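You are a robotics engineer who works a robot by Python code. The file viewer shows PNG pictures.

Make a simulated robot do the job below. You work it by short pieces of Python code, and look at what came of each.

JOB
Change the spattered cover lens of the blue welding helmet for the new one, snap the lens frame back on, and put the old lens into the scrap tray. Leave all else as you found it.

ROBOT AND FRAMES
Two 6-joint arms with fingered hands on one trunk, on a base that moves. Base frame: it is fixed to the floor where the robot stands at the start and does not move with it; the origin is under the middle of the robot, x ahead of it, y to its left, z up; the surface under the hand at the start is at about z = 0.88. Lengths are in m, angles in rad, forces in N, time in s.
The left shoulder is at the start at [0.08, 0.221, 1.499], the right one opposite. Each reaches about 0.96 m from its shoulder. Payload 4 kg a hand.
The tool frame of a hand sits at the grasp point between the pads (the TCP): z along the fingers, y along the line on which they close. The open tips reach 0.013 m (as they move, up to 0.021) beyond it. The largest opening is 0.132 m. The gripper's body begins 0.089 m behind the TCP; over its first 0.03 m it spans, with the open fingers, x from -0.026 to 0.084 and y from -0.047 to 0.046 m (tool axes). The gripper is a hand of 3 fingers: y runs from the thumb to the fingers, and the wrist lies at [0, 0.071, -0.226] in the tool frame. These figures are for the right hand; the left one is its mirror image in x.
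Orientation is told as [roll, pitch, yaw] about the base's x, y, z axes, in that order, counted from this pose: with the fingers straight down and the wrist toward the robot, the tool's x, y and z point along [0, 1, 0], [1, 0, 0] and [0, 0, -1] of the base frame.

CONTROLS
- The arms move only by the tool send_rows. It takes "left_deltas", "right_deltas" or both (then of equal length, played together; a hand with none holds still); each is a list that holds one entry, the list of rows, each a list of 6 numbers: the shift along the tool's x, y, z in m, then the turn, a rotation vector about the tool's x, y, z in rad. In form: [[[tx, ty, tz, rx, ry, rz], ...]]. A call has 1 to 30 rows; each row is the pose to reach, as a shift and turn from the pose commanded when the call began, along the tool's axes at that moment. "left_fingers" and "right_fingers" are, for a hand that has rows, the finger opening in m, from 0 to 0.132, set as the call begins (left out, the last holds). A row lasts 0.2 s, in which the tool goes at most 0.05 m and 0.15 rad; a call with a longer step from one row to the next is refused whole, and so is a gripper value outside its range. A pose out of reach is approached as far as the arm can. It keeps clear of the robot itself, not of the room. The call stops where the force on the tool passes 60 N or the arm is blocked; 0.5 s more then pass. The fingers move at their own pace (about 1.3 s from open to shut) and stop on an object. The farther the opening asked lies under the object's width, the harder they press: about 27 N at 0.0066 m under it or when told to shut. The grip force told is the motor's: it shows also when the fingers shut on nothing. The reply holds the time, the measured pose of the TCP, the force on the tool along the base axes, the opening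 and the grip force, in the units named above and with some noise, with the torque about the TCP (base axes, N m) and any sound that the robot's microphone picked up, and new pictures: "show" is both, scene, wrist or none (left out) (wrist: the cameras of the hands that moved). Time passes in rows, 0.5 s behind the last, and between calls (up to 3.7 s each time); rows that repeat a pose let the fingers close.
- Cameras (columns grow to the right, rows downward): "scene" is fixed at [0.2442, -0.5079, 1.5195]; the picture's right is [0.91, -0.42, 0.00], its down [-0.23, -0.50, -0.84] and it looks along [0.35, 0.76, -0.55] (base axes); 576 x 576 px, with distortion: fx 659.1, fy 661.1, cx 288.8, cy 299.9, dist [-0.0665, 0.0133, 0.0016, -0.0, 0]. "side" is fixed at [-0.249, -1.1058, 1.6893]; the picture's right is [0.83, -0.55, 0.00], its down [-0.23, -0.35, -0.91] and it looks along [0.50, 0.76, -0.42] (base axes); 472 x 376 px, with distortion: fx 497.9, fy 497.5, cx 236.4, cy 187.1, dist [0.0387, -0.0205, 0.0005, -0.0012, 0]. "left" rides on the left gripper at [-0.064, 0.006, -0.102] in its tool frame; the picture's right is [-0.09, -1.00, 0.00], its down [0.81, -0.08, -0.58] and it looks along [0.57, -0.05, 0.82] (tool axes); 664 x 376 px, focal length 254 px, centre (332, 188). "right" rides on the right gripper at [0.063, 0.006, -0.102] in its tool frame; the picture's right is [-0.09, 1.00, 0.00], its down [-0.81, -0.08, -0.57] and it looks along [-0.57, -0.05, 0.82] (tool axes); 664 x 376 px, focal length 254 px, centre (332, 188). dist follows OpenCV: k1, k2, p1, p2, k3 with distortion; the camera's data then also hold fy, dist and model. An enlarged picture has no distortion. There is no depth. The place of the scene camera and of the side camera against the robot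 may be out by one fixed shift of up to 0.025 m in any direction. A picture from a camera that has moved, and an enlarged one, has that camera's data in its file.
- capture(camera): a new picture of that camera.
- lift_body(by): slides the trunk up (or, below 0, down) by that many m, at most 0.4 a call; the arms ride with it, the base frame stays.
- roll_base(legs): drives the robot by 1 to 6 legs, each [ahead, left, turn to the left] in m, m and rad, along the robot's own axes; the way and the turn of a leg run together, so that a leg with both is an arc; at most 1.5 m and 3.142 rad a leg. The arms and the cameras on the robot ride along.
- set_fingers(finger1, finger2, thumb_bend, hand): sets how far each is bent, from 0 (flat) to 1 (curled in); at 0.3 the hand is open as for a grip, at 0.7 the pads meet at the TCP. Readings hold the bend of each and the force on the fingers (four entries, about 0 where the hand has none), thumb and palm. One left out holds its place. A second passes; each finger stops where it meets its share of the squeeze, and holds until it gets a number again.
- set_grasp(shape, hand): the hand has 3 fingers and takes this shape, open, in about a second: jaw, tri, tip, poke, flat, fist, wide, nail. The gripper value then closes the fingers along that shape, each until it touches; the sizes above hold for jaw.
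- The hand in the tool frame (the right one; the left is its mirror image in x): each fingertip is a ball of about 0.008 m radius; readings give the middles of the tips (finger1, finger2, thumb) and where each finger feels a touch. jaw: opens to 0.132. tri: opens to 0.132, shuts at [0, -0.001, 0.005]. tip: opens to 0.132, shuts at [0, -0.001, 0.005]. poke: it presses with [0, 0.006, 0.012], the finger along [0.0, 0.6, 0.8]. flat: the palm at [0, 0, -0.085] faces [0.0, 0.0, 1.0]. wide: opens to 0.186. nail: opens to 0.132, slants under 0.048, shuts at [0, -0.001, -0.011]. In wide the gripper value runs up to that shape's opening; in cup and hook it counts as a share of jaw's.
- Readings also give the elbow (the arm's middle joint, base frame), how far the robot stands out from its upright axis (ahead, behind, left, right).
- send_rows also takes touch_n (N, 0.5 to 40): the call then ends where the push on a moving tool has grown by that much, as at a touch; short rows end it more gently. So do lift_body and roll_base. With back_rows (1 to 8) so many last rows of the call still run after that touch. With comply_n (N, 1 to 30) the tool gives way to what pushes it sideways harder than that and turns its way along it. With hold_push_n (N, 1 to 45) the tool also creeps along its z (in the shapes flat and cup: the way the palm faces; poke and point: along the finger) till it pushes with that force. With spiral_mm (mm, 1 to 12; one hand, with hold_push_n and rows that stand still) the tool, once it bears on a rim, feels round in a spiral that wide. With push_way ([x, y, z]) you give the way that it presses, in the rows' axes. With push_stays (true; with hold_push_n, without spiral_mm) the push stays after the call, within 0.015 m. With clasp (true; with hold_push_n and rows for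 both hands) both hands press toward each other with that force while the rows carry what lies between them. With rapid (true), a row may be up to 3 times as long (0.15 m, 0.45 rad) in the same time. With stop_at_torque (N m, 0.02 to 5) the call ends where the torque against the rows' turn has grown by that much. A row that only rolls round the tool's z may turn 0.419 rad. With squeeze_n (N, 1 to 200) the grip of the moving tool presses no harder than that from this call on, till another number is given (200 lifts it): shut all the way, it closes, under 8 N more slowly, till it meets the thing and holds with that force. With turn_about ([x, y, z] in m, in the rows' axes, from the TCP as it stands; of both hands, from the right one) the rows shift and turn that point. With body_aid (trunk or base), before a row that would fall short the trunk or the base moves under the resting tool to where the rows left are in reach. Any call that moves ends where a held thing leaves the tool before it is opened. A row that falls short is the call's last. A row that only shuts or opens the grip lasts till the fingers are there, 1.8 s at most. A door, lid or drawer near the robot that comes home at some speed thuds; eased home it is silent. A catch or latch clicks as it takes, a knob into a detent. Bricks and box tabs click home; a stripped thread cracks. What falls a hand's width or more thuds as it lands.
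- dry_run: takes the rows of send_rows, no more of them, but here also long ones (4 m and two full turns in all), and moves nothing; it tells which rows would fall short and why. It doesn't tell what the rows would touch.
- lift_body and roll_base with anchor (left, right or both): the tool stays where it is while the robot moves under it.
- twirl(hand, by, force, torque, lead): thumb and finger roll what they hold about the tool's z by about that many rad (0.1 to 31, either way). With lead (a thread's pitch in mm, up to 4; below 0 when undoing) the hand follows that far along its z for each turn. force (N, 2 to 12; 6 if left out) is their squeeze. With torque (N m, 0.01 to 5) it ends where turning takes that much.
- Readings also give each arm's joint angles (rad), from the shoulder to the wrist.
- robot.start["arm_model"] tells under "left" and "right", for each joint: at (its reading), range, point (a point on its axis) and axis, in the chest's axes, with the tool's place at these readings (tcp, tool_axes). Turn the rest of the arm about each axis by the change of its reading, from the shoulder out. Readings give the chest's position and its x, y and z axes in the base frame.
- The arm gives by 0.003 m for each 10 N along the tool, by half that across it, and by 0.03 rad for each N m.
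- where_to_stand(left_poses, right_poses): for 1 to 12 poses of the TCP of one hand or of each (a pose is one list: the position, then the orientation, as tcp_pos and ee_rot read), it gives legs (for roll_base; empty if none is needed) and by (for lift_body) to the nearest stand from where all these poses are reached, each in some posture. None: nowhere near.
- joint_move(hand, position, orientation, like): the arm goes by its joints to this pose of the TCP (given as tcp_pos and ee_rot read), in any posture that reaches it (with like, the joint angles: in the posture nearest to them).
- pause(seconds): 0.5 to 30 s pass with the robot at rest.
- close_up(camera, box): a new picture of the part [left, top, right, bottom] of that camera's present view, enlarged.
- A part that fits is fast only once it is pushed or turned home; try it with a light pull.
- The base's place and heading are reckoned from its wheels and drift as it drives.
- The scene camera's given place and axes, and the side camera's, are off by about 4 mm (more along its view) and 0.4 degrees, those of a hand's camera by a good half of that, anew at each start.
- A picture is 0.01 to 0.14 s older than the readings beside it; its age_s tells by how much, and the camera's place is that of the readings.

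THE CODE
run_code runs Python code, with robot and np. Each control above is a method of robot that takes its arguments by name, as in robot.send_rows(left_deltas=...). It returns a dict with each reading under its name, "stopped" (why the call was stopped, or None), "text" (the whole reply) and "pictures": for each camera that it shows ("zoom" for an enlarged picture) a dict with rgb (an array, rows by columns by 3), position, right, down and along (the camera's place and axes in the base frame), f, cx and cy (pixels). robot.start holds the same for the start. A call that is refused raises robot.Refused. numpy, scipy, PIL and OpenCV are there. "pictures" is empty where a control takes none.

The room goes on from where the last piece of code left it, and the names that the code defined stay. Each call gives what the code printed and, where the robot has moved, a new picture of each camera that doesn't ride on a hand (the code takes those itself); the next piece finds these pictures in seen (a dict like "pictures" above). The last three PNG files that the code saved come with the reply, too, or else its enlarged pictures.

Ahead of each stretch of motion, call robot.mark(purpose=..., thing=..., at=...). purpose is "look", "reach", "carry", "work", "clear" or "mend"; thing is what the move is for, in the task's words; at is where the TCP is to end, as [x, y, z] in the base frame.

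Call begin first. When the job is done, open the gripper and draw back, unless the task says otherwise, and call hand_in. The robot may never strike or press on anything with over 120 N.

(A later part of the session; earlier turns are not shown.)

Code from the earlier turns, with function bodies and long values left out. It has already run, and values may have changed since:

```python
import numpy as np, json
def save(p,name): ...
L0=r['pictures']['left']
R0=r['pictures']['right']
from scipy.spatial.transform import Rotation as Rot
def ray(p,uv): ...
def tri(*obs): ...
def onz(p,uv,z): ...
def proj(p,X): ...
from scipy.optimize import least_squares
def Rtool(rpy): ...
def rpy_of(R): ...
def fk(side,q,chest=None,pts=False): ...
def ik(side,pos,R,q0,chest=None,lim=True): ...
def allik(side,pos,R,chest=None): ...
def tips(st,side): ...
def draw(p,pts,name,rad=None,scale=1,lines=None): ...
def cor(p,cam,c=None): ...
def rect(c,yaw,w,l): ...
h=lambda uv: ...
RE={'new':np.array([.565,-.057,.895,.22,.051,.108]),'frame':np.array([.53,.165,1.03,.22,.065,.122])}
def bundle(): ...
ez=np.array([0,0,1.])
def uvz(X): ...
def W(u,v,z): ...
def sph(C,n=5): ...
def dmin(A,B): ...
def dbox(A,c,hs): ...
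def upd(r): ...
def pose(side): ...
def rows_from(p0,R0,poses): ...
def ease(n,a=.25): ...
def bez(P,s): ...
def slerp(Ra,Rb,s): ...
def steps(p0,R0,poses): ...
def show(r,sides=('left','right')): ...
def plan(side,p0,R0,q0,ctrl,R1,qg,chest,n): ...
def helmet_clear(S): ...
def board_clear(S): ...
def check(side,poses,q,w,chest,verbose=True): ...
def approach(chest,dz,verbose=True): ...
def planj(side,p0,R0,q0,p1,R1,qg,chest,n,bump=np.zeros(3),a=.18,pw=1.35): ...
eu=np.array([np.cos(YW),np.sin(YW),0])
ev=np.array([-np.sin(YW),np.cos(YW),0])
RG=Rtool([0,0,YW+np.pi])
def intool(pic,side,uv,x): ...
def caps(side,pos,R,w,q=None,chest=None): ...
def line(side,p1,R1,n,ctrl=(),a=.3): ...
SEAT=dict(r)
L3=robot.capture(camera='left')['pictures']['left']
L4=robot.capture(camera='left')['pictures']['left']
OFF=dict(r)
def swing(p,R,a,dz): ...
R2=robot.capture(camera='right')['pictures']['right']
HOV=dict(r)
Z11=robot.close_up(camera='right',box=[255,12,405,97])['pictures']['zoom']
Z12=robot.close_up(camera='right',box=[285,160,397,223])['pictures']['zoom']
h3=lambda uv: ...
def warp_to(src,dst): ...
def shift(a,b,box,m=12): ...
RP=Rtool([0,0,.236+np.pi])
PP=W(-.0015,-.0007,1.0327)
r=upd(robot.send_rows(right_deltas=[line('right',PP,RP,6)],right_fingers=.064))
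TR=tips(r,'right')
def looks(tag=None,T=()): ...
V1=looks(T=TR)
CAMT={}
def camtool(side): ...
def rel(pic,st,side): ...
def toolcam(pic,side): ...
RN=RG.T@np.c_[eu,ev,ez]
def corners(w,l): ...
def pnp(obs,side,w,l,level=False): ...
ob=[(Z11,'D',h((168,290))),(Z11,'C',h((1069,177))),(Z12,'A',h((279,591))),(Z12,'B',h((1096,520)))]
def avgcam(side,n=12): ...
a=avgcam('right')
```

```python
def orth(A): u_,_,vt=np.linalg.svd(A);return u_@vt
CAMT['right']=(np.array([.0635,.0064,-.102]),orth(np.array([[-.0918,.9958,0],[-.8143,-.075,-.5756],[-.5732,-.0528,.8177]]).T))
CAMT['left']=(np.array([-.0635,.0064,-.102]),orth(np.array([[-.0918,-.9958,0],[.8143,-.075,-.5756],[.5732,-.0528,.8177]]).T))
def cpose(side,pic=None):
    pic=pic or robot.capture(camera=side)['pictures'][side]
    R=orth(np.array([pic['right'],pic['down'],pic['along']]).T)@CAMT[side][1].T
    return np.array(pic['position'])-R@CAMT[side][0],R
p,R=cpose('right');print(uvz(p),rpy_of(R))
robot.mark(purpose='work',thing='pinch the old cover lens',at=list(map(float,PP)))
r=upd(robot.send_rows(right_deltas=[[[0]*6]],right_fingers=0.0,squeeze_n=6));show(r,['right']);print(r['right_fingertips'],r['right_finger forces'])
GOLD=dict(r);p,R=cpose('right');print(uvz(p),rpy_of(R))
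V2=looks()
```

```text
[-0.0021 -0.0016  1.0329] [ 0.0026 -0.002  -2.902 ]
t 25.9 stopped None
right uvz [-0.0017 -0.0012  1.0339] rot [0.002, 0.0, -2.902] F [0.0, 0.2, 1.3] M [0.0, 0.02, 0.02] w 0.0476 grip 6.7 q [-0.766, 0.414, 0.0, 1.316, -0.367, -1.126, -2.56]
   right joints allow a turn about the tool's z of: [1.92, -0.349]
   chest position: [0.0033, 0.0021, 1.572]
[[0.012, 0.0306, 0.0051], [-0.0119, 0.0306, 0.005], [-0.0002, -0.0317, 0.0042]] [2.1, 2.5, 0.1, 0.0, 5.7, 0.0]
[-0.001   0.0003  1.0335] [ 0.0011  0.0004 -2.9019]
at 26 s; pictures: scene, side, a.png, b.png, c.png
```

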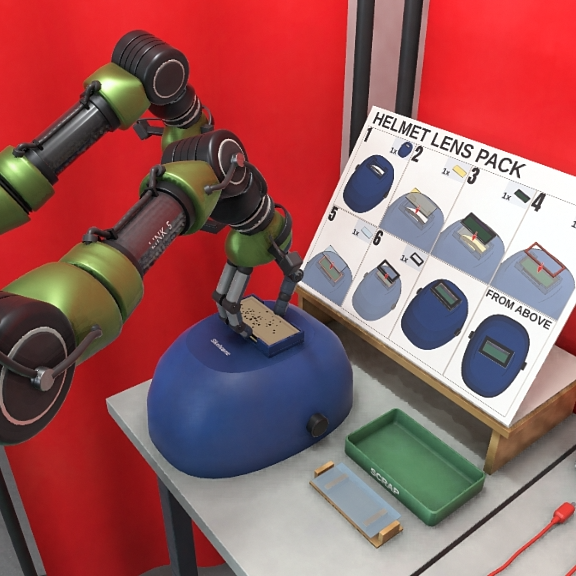

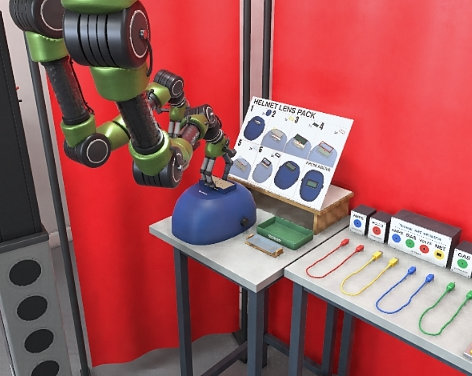

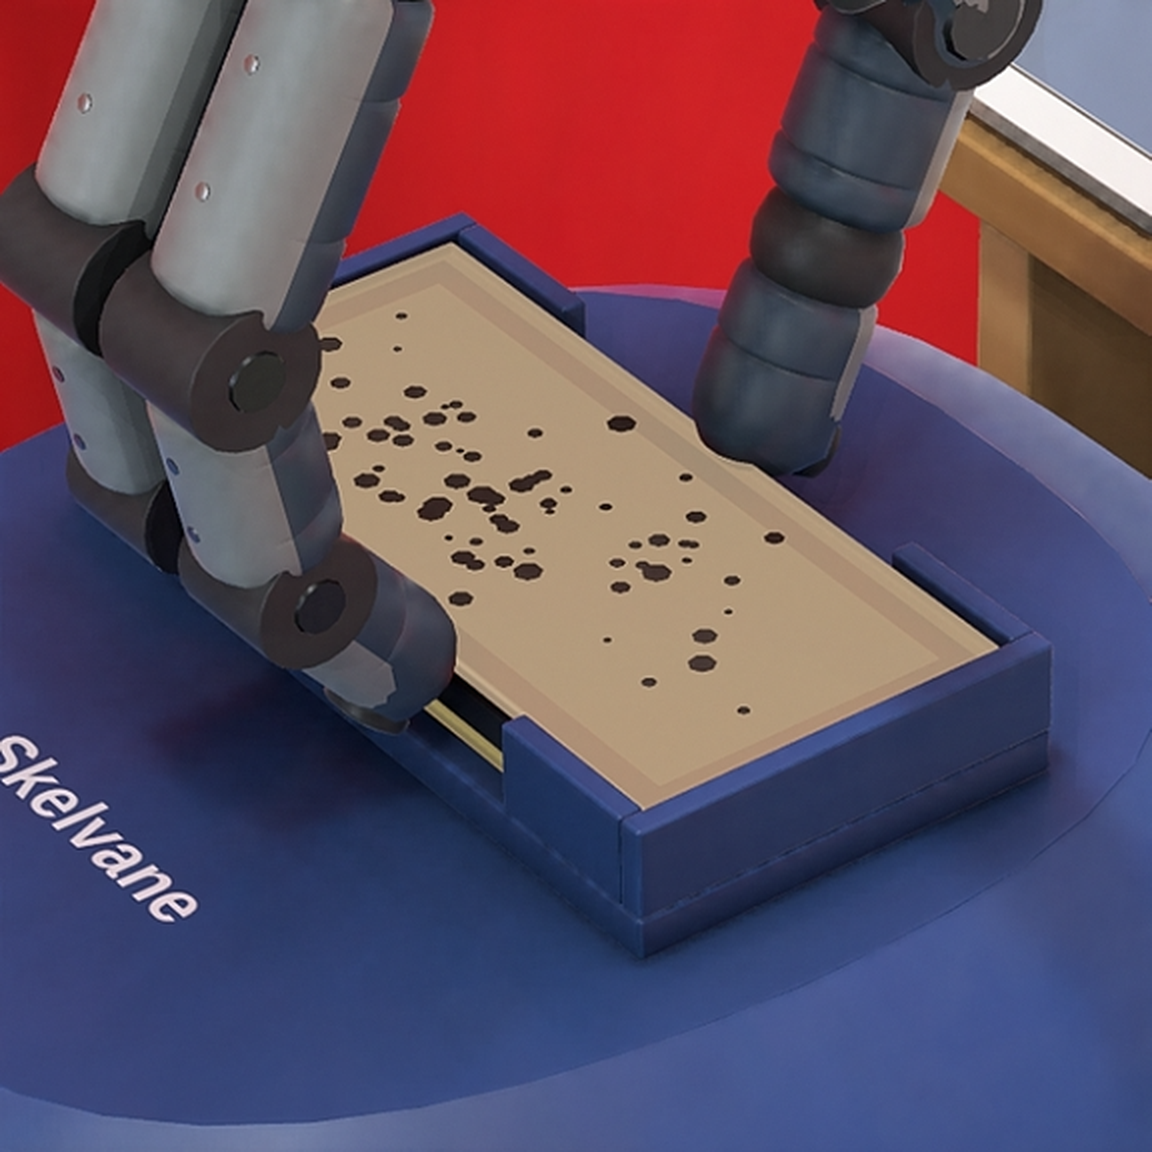

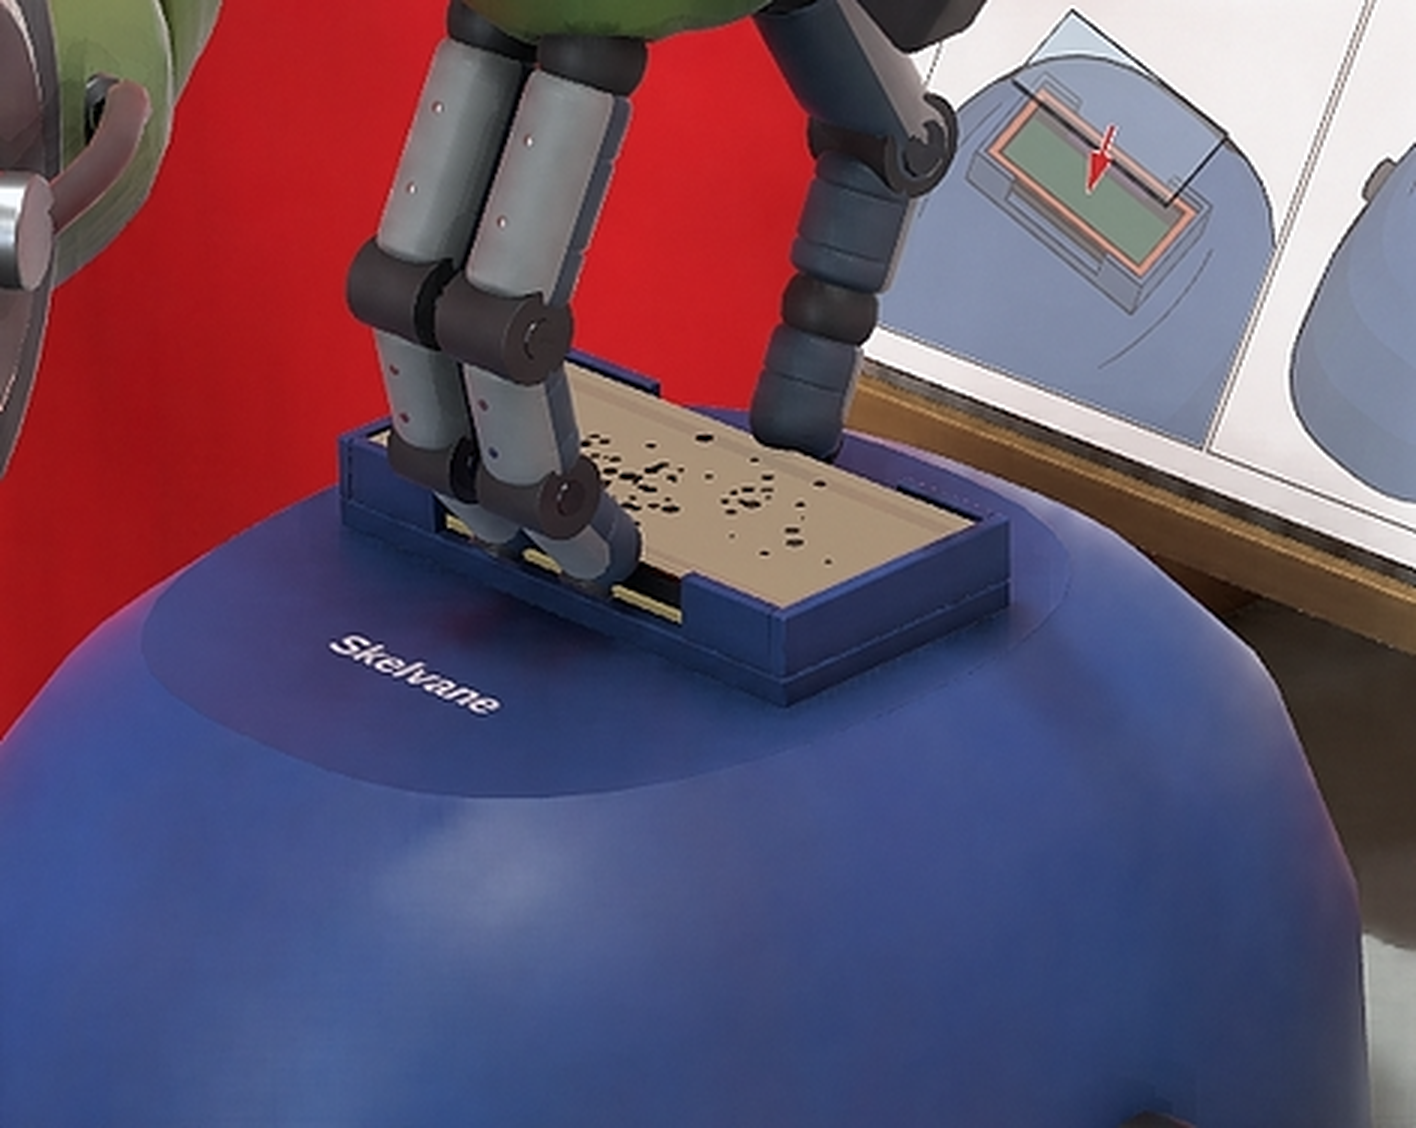

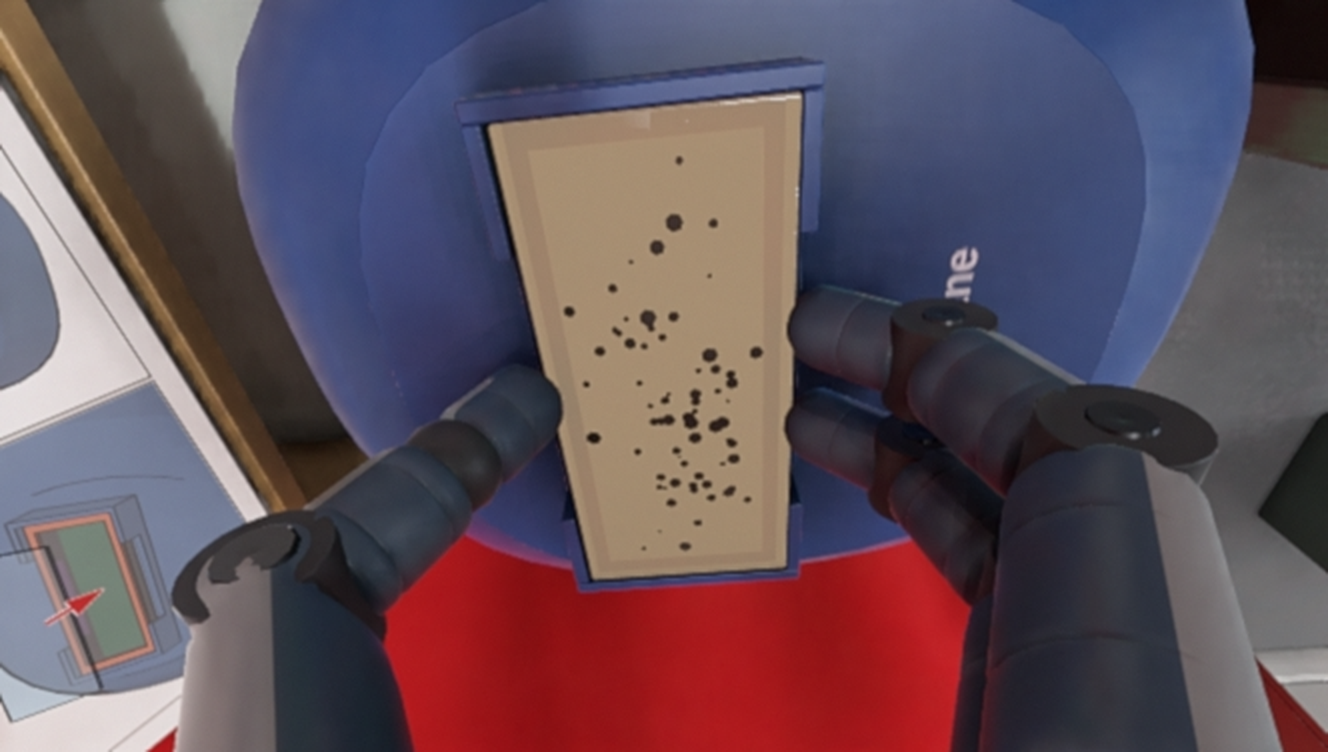

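```python
robot.mark(purpose='carry',thing='old cover lens',at=list(map(float,PP+.025*ez)))
rows=[[0,0,-z,0,0,0] for z in (.0015,.004,.008,.014,.02,.025)]
r=upd(robot.send_rows(right_deltas=[rows]));show(r,['right']);print(r['right_fingertips'],r['right_finger forces'])
V3=looks()
```

```text
t 27.4 stopped stopped in row 6 (right hand): the held thing left the tool; the commanded pose is now the measured one
right uvz [-0.0025 -0.001   1.0463] rot [0.002, -0.002, -2.902] F [-1.5, -1.7, 1.1] M [-0.02, 0.0, 0.01] w 0.0328 grip 6.0 q [-0.768, 0.414, 0.0, 1.344, -0.361, -1.154, -2.571]
   right joints allow a turn about the tool's z of: [2.094, -0.349]
   chest position: [0.0027, 0.002, 1.5719]
   stopped in row 6 (right hand): the held thing left the tool; the commanded pose is now the measured one
[[0.0119, 0.0229, 0.0039], [-0.0121, 0.0231, 0.0033], [0.0, -0.0211, 0.0027]] [0.6, 0.7, 0.1, 0.0, 0.0, 0.0]
at 28 s; pictures: scene, side, a.png, b.png, c.png
```

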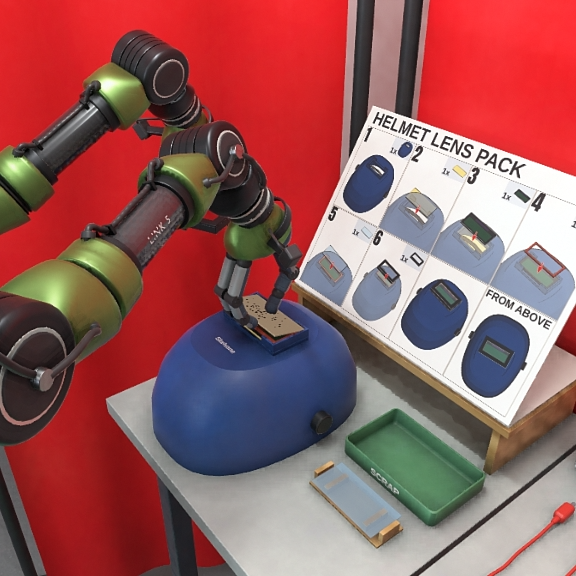

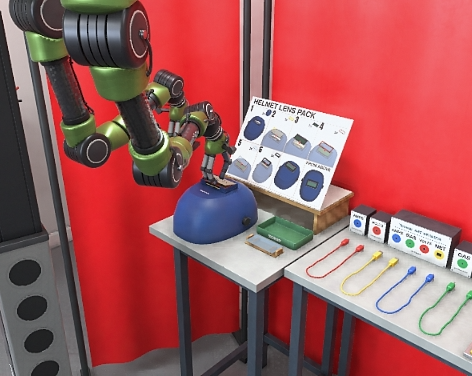

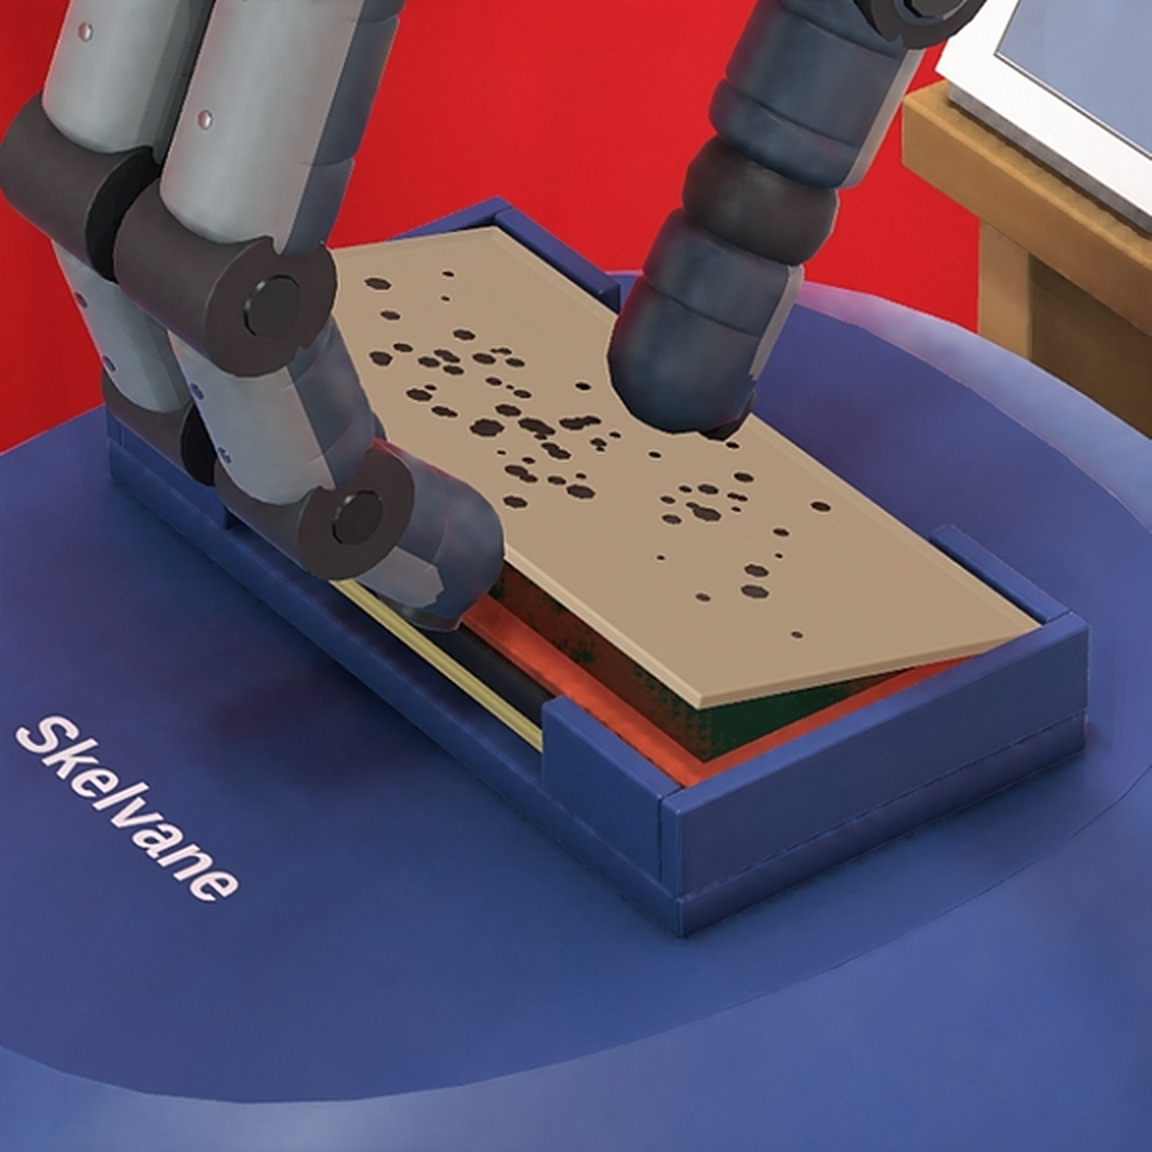

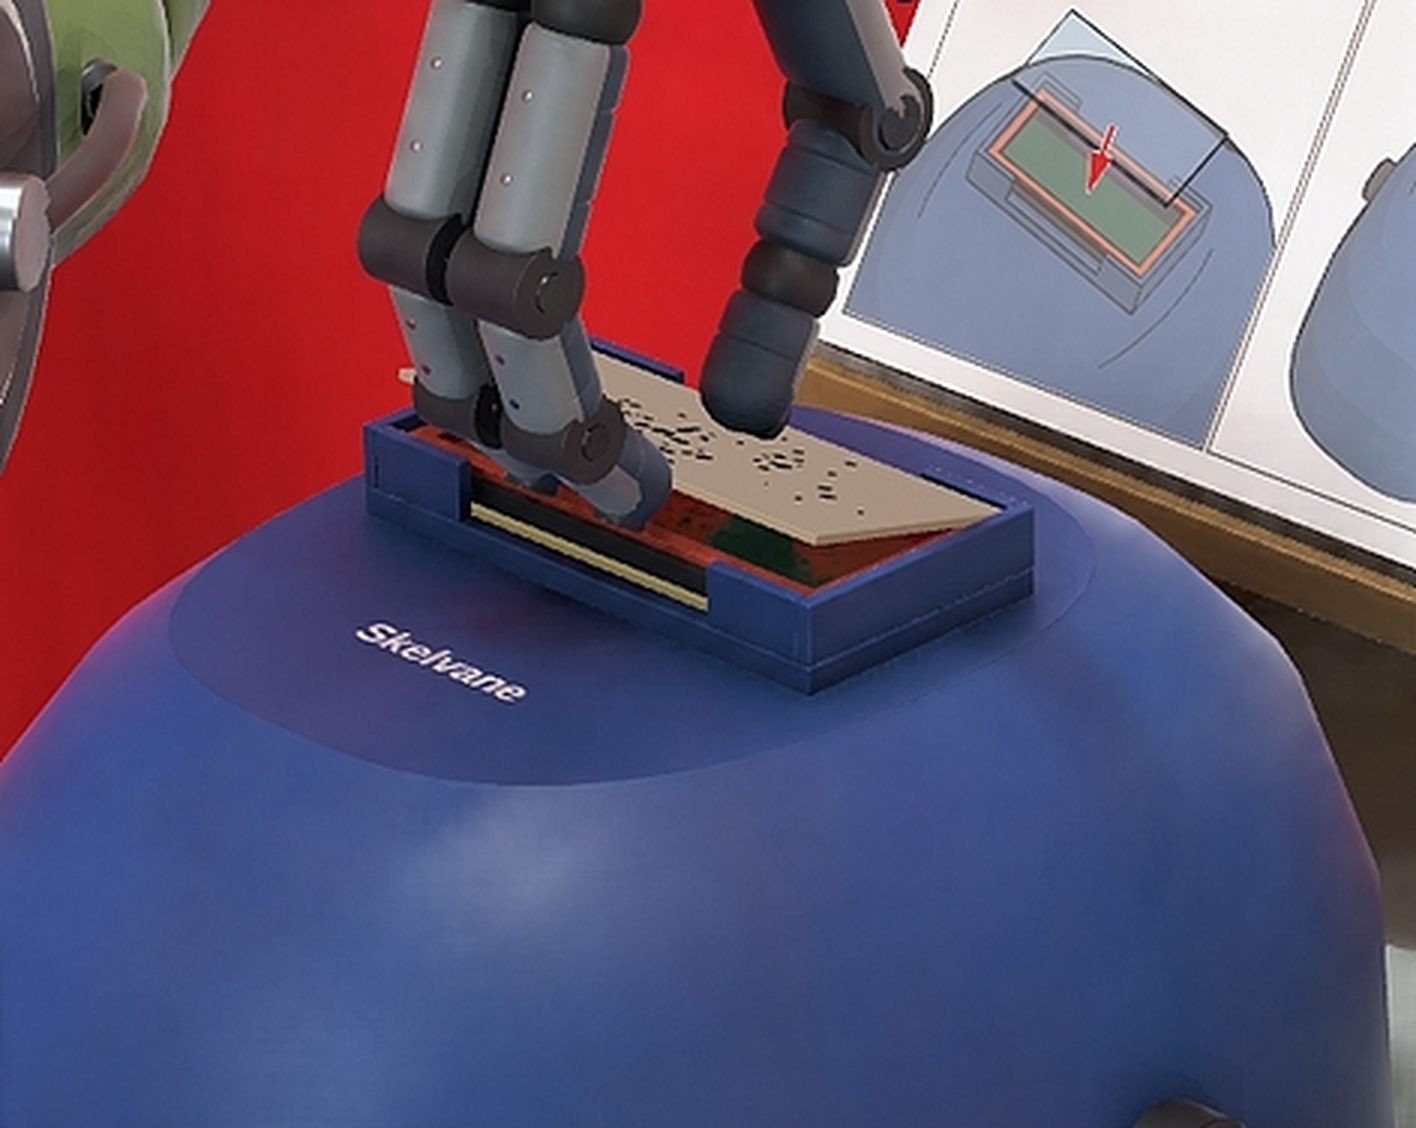

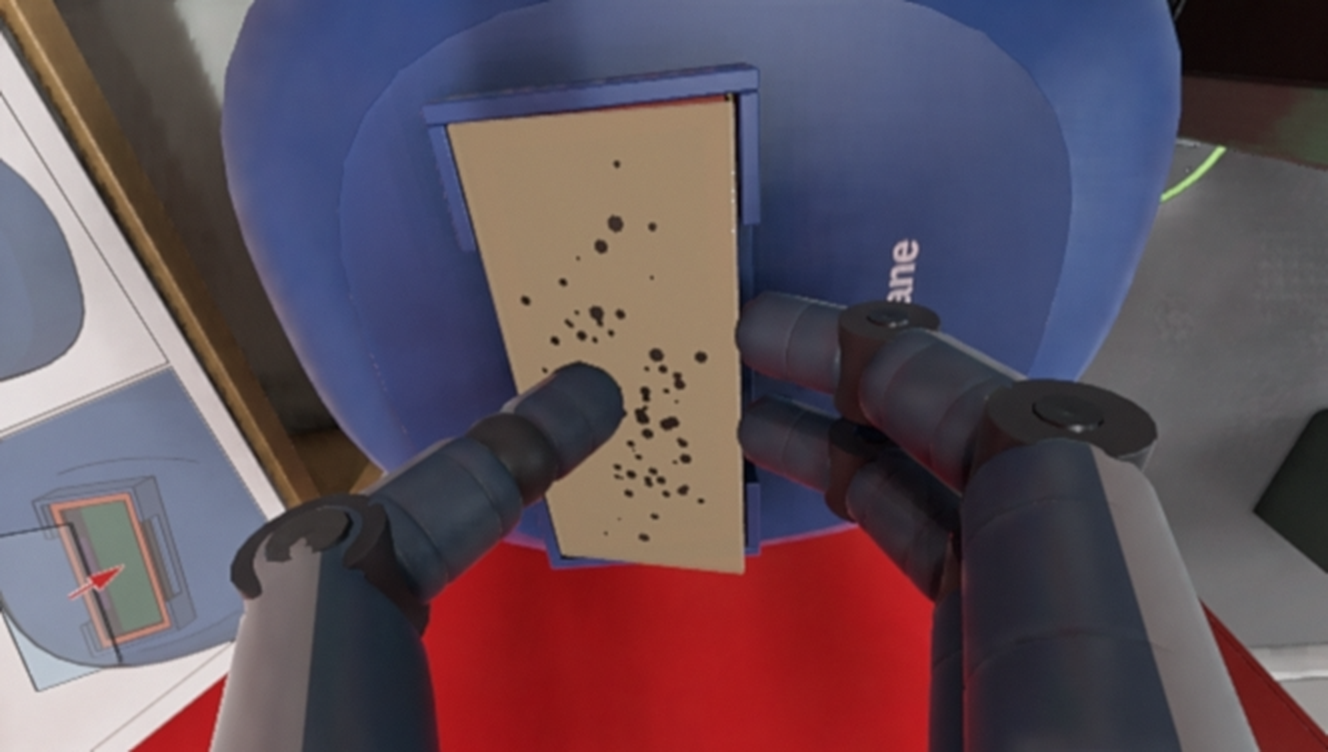

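```python
V4=looks()
p,R=cpose('right');print(uvz(p),rpy_of(R))
print(r['text'])
```

```text
[-0.0034 -0.0022  1.0437] [ 0.003 -0.002 -2.901]
time: 27.4
left_tcp_pos: [0.5085, 0.376, 1.1043]
left_ee_rot: [-0.008, -0.001, -2.453]
left_contact_force: [0.0, -0.2, -0.8]
left_moment: [0.03, -0.02, -0.01]
left_width: 0.0608
left_finger_force: 26.4
left_shape: jaw
left_bend: [0.51, 0.52, 0.51]
left_finger forces: [13.8, 13.8, 0.0, 0.0, 27.6, 0.1]
left_fingertips: [[-0.012, 0.039, 0.0055], [0.0122, 0.0392, 0.0039], [0.0003, -0.039, 0.0025]]
left_touch: [[-0.0114, 0.0341, 0.0049], [0.0111, 0.0341, 0.0049], [0.0, -0.0328, 0.0027]]
left_joint angles: [0.279, 0.084, 0.0, 1.979, -0.269, -1.414, -2.78]
left_elbow: [0.1445, 0.2386, 1.2052]
right_tcp_pos: [0.532, 0.1641, 1.0463]
right_ee_rot: [0.002, -0.002, -2.902]
right_contact_force: [-1.5, -1.7, 1.1]
right_moment: [-0.02, 0.0, 0.01]
right_width: 0.0328
right_finger_force: 6.0
right_shape: jaw
right_bend: [0.61, 0.61, 0.61]
right_finger forces: [0.6, 0.7, 0.1, 0.0, 0.0, 0.0]
right_fingertips: [[0.0119, 0.0229, 0.0039], [-0.0121, 0.0231, 0.0033], [0.0, -0.0211, 0.0027]]
right_touch: [[0.0125, 0.0157, 0.0064], [-0.0109, 0.0163, 0.006], -]
right_joint angles: [-0.768, 0.414, 0.0, 1.344, -0.361, -1.154, -2.571]
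right_elbow: [0.2149, -0.093, 1.2445]
right joints allow a turn about the tool's z of: [2.094, -0.349]
trunk travel left (down, up): [-0.826, 0.014]
robot x, y, heading: [0.0017, -0.0009, -0.001]
stands out: [0.598, 0.29, 0.446, 0.32]
chest position: [0.0027, 0.002, 1.5719]
chest axes: [[1.0, 0.0, -0.002], [0.0, 1.0, -0.0011], [0.002, 0.0011, 1.0]]
stopped in row 6 (right hand): the held thing left the tool; the commanded pose is now the measured one
at 28 s; pictures: a.png, b.png, c.png
```

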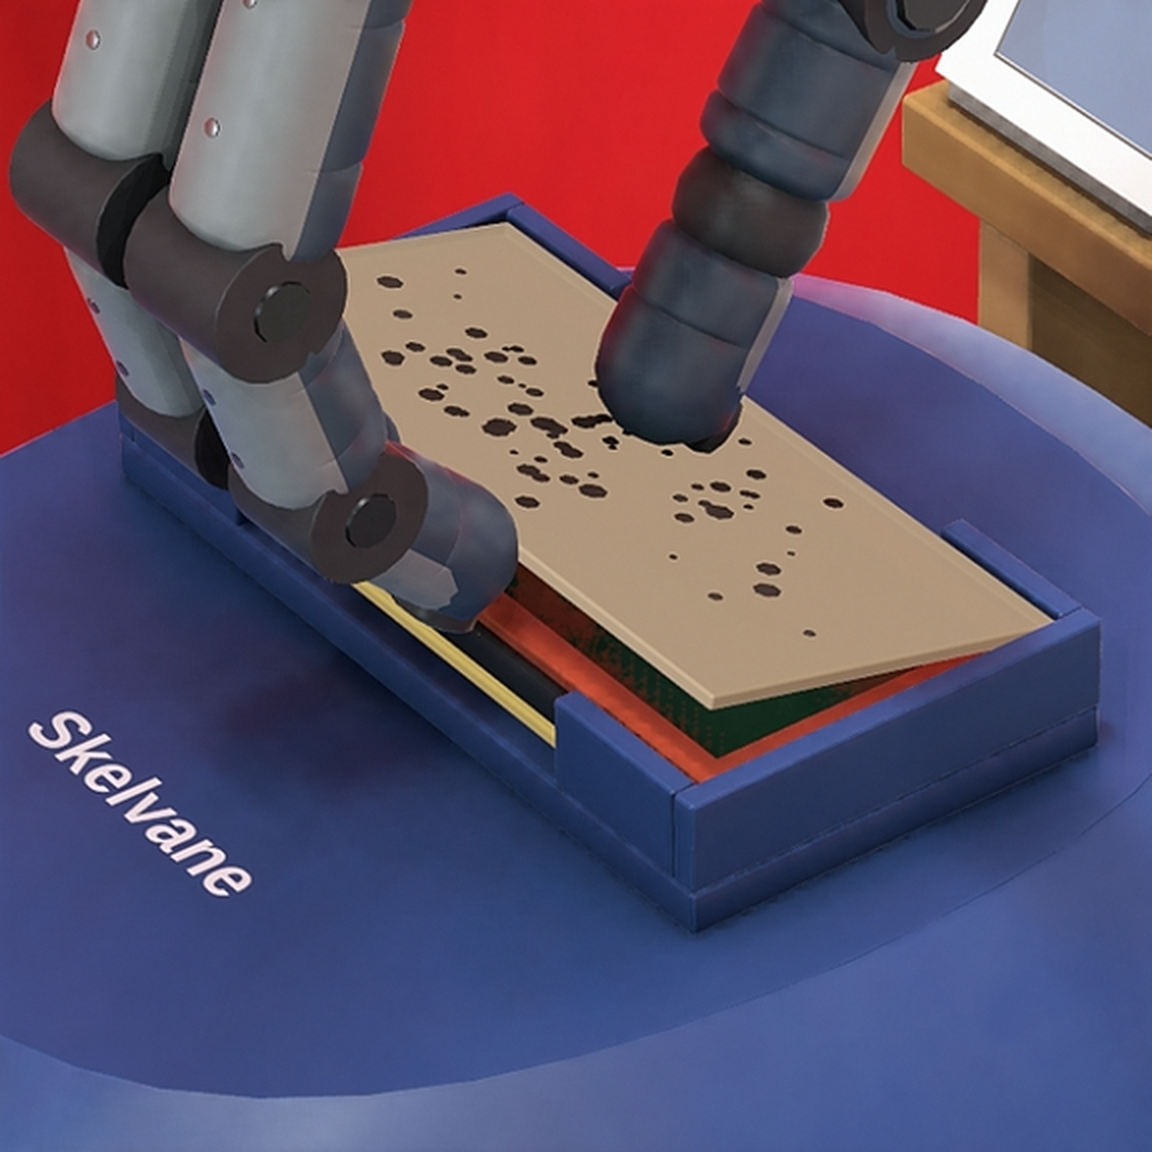

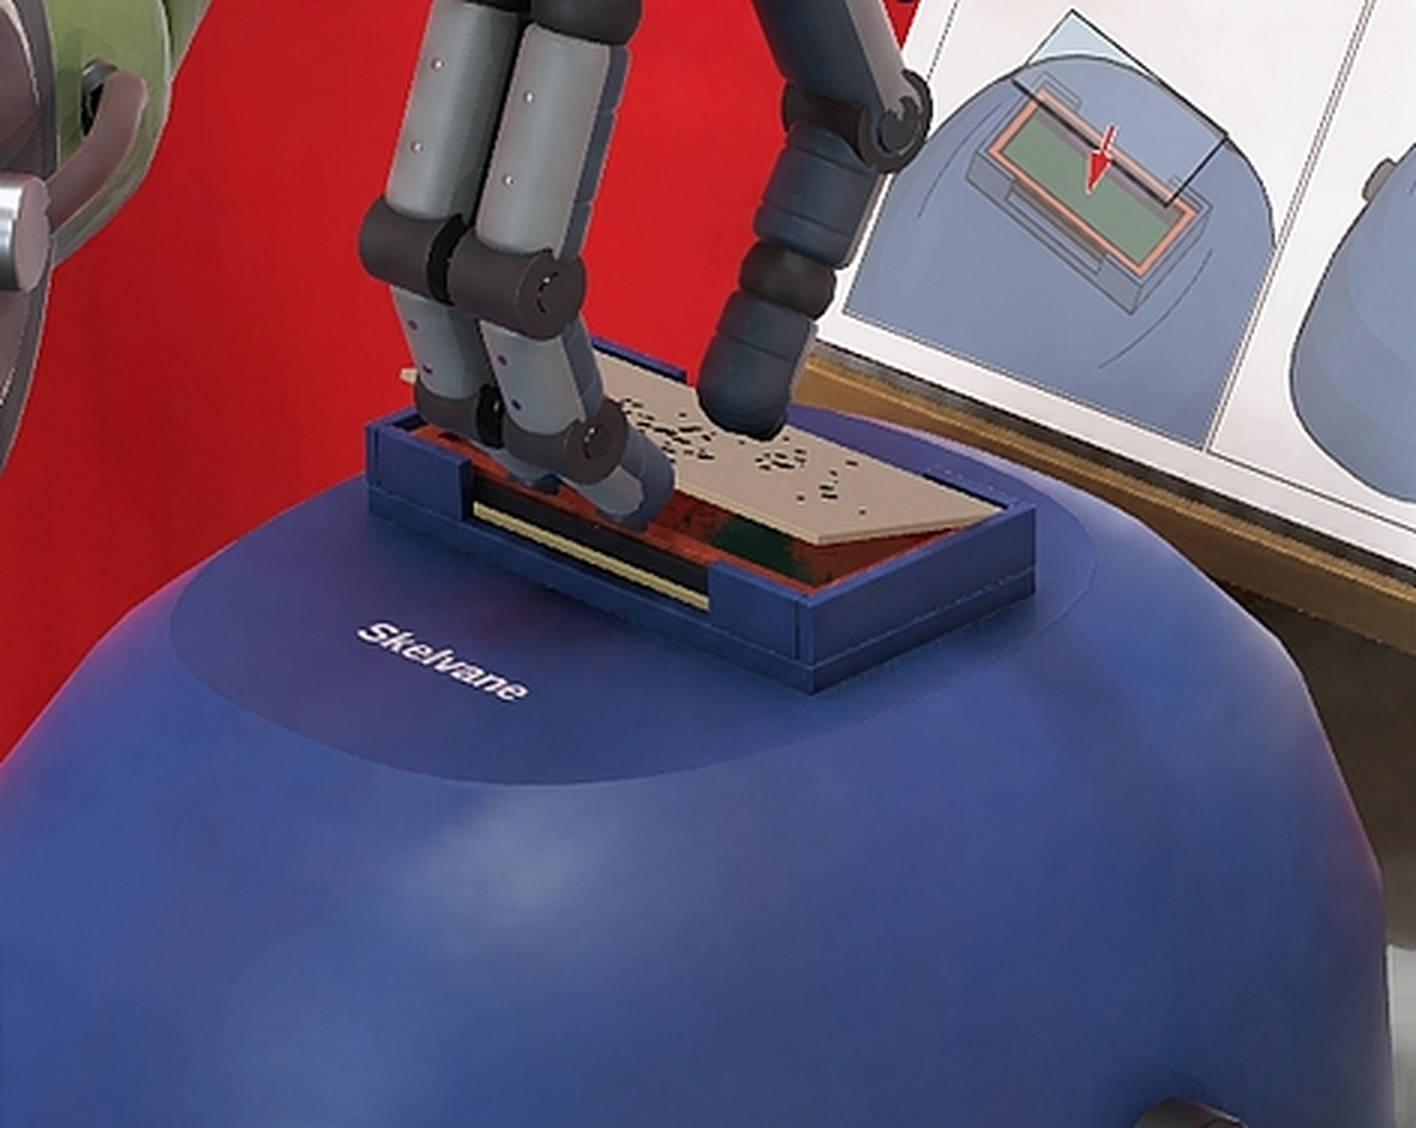

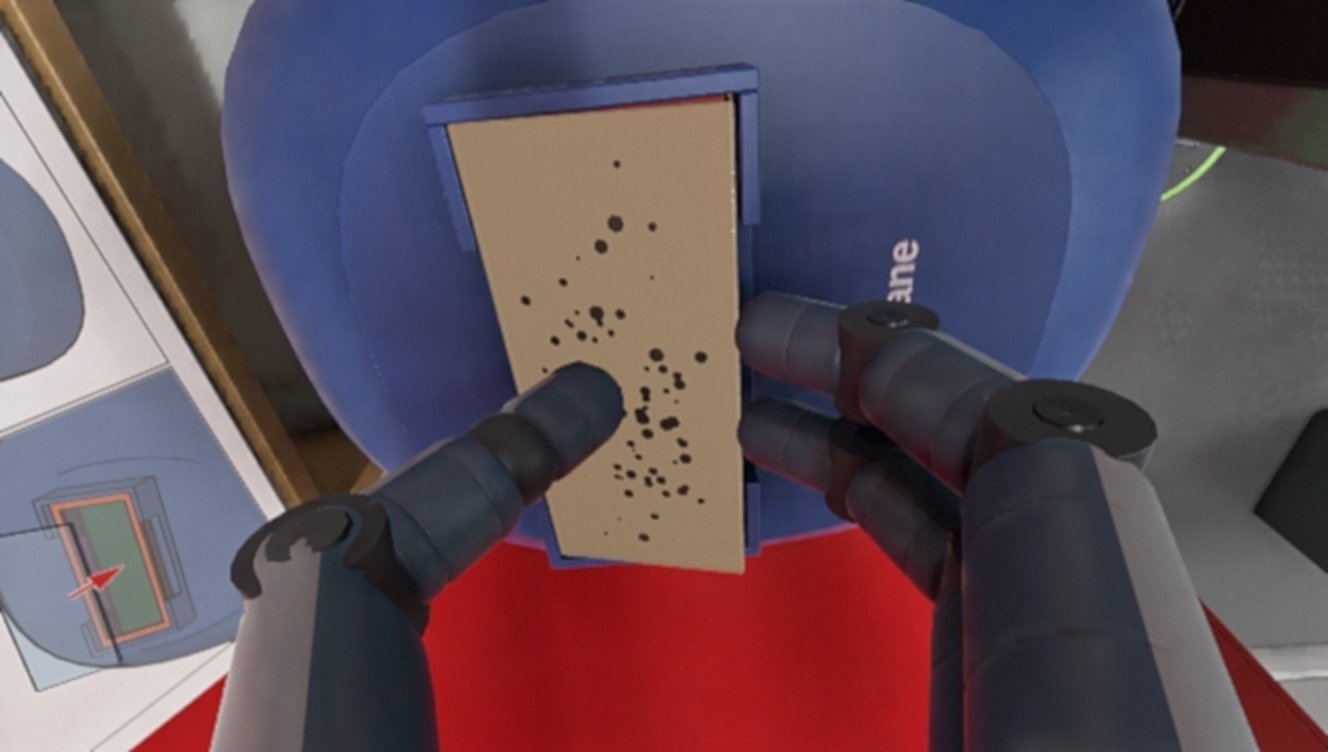

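```python
print(GOLD['right_touch'],GOLD['right_fingertips'],GOLD['right_bend'])
print(SEAT['left_touch'],OFF['left_touch'])
def pocket_scene(pic,pts,z=None):
    z=RE['pocket'][2] if z is None else z
    return np.array([uvz(onz(cor(pic,'scene'),h(uv),z)) for uv in pts])
P0=pocket_scene(V1[0],[(463,211),(641,825),(1052,643)]);P1=pocket_scene(V4[0],[(511,191),(692,797),(1100,619)])
print(P0,P1,P1-P0)
ob=[(V4[2],k,h(uv)) for k,uv in dict(D=(422,108),C=(759,67),A=(553,569),B=(761,554)).items()]
print(pnp(ob,'right',.0587,.116,True))
ob=[(V2[2],k,h(uv)) for k,uv in dict(D=(456,104),C=(825,61),A=(580,592),B=(799,577)).items()]
print(pnp(ob,'right',.0587,.116,True))
```

```text
[[0.0128, 0.0251, 0.0068], [-0.0114, 0.0248, 0.0072], [0.001, -0.0262, 0.0072]] [[0.012, 0.0306, 0.0051], [-0.0119, 0.0306, 0.005], [-0.0002, -0.0317, 0.0042]] [0.56, 0.56, 0.55]
[[-0.0122, 0.0335, 0.0051], [0.0104, 0.0332, 0.0049], [0.0004, -0.0337, 0.0039]] [[-0.0126, 0.0339, 0.0055], [0.0117, 0.0338, 0.005], [-0.0005, -0.0333, 0.0036]]
[[ 0.0274  0.0573  1.0303]
 [-0.0296 -0.0578  1.0303]
 [ 0.028  -0.0584  1.0303]] [[ 0.0348  0.0575  1.0303]
 [-0.0221 -0.0571  1.0303]
 [ 0.0353 -0.0581  1.0303]] [[0.0074 0.0002 0.    ]
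 [0.0075 0.0007 0.    ]
 [0.0073 0.0003 0.    ]]
(array([ 0.0088,  0.0023, -0.0155,  0.0001, -0.    ,  0.0022]), np.float64(0.8198721072778881))
(array([-0.0001,  0.0018, -0.006 ,  0.0001, -0.    ,  0.0007]), np.float64(0.709580718190864))
at 28 s; pictures: none, as the robot has not moved
```

```python
robot.mark(purpose='mend',thing='old cover lens',at=list(map(float,W(.006,-.0007,1.045))))
_,Rr=pose('right');d=Rr.T@(.009*eu+.001*ev)
rows=[list(map(float,np.r_[d*s,0,0,0])) for s in (0,.2,.6,1)]
r=upd(robot.send_rows(right_deltas=[rows],right_fingers=.064));show(r,['right']);print(r['right_fingertips'],r['right_finger forces'])
V5=looks();p,R=cpose('right');print(uvz(p),rpy_of(R))
```

```text
t 29.6 stopped None
right uvz [ 0.0056 -0.0006  1.0442] rot [0.002, -0.002, -2.902] F [0.2, 0.4, -0.3] M [0.03, -0.02, -0.03] w 0.0641 grip 0.1 q [-0.761, 0.436, 0.0, 1.306, -0.36, -1.14, -2.573]
   right joints allow a turn about the tool's z of: [1.92, -0.349]
   chest position: [0.0033, 0.0022, 1.5719]
[[0.0118, 0.0403, 0.0043], [-0.0119, 0.0401, 0.0061], [0.0005, -0.0415, 0.004]] [0.0, 0.0, 0.1, 0.0, 0.0, 0.0]
[0.0065 0.0009 1.0438] [ 0.0031 -0.0022 -2.9023]
at 30 s; pictures: scene, side, a.png, b.png, c.png
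```

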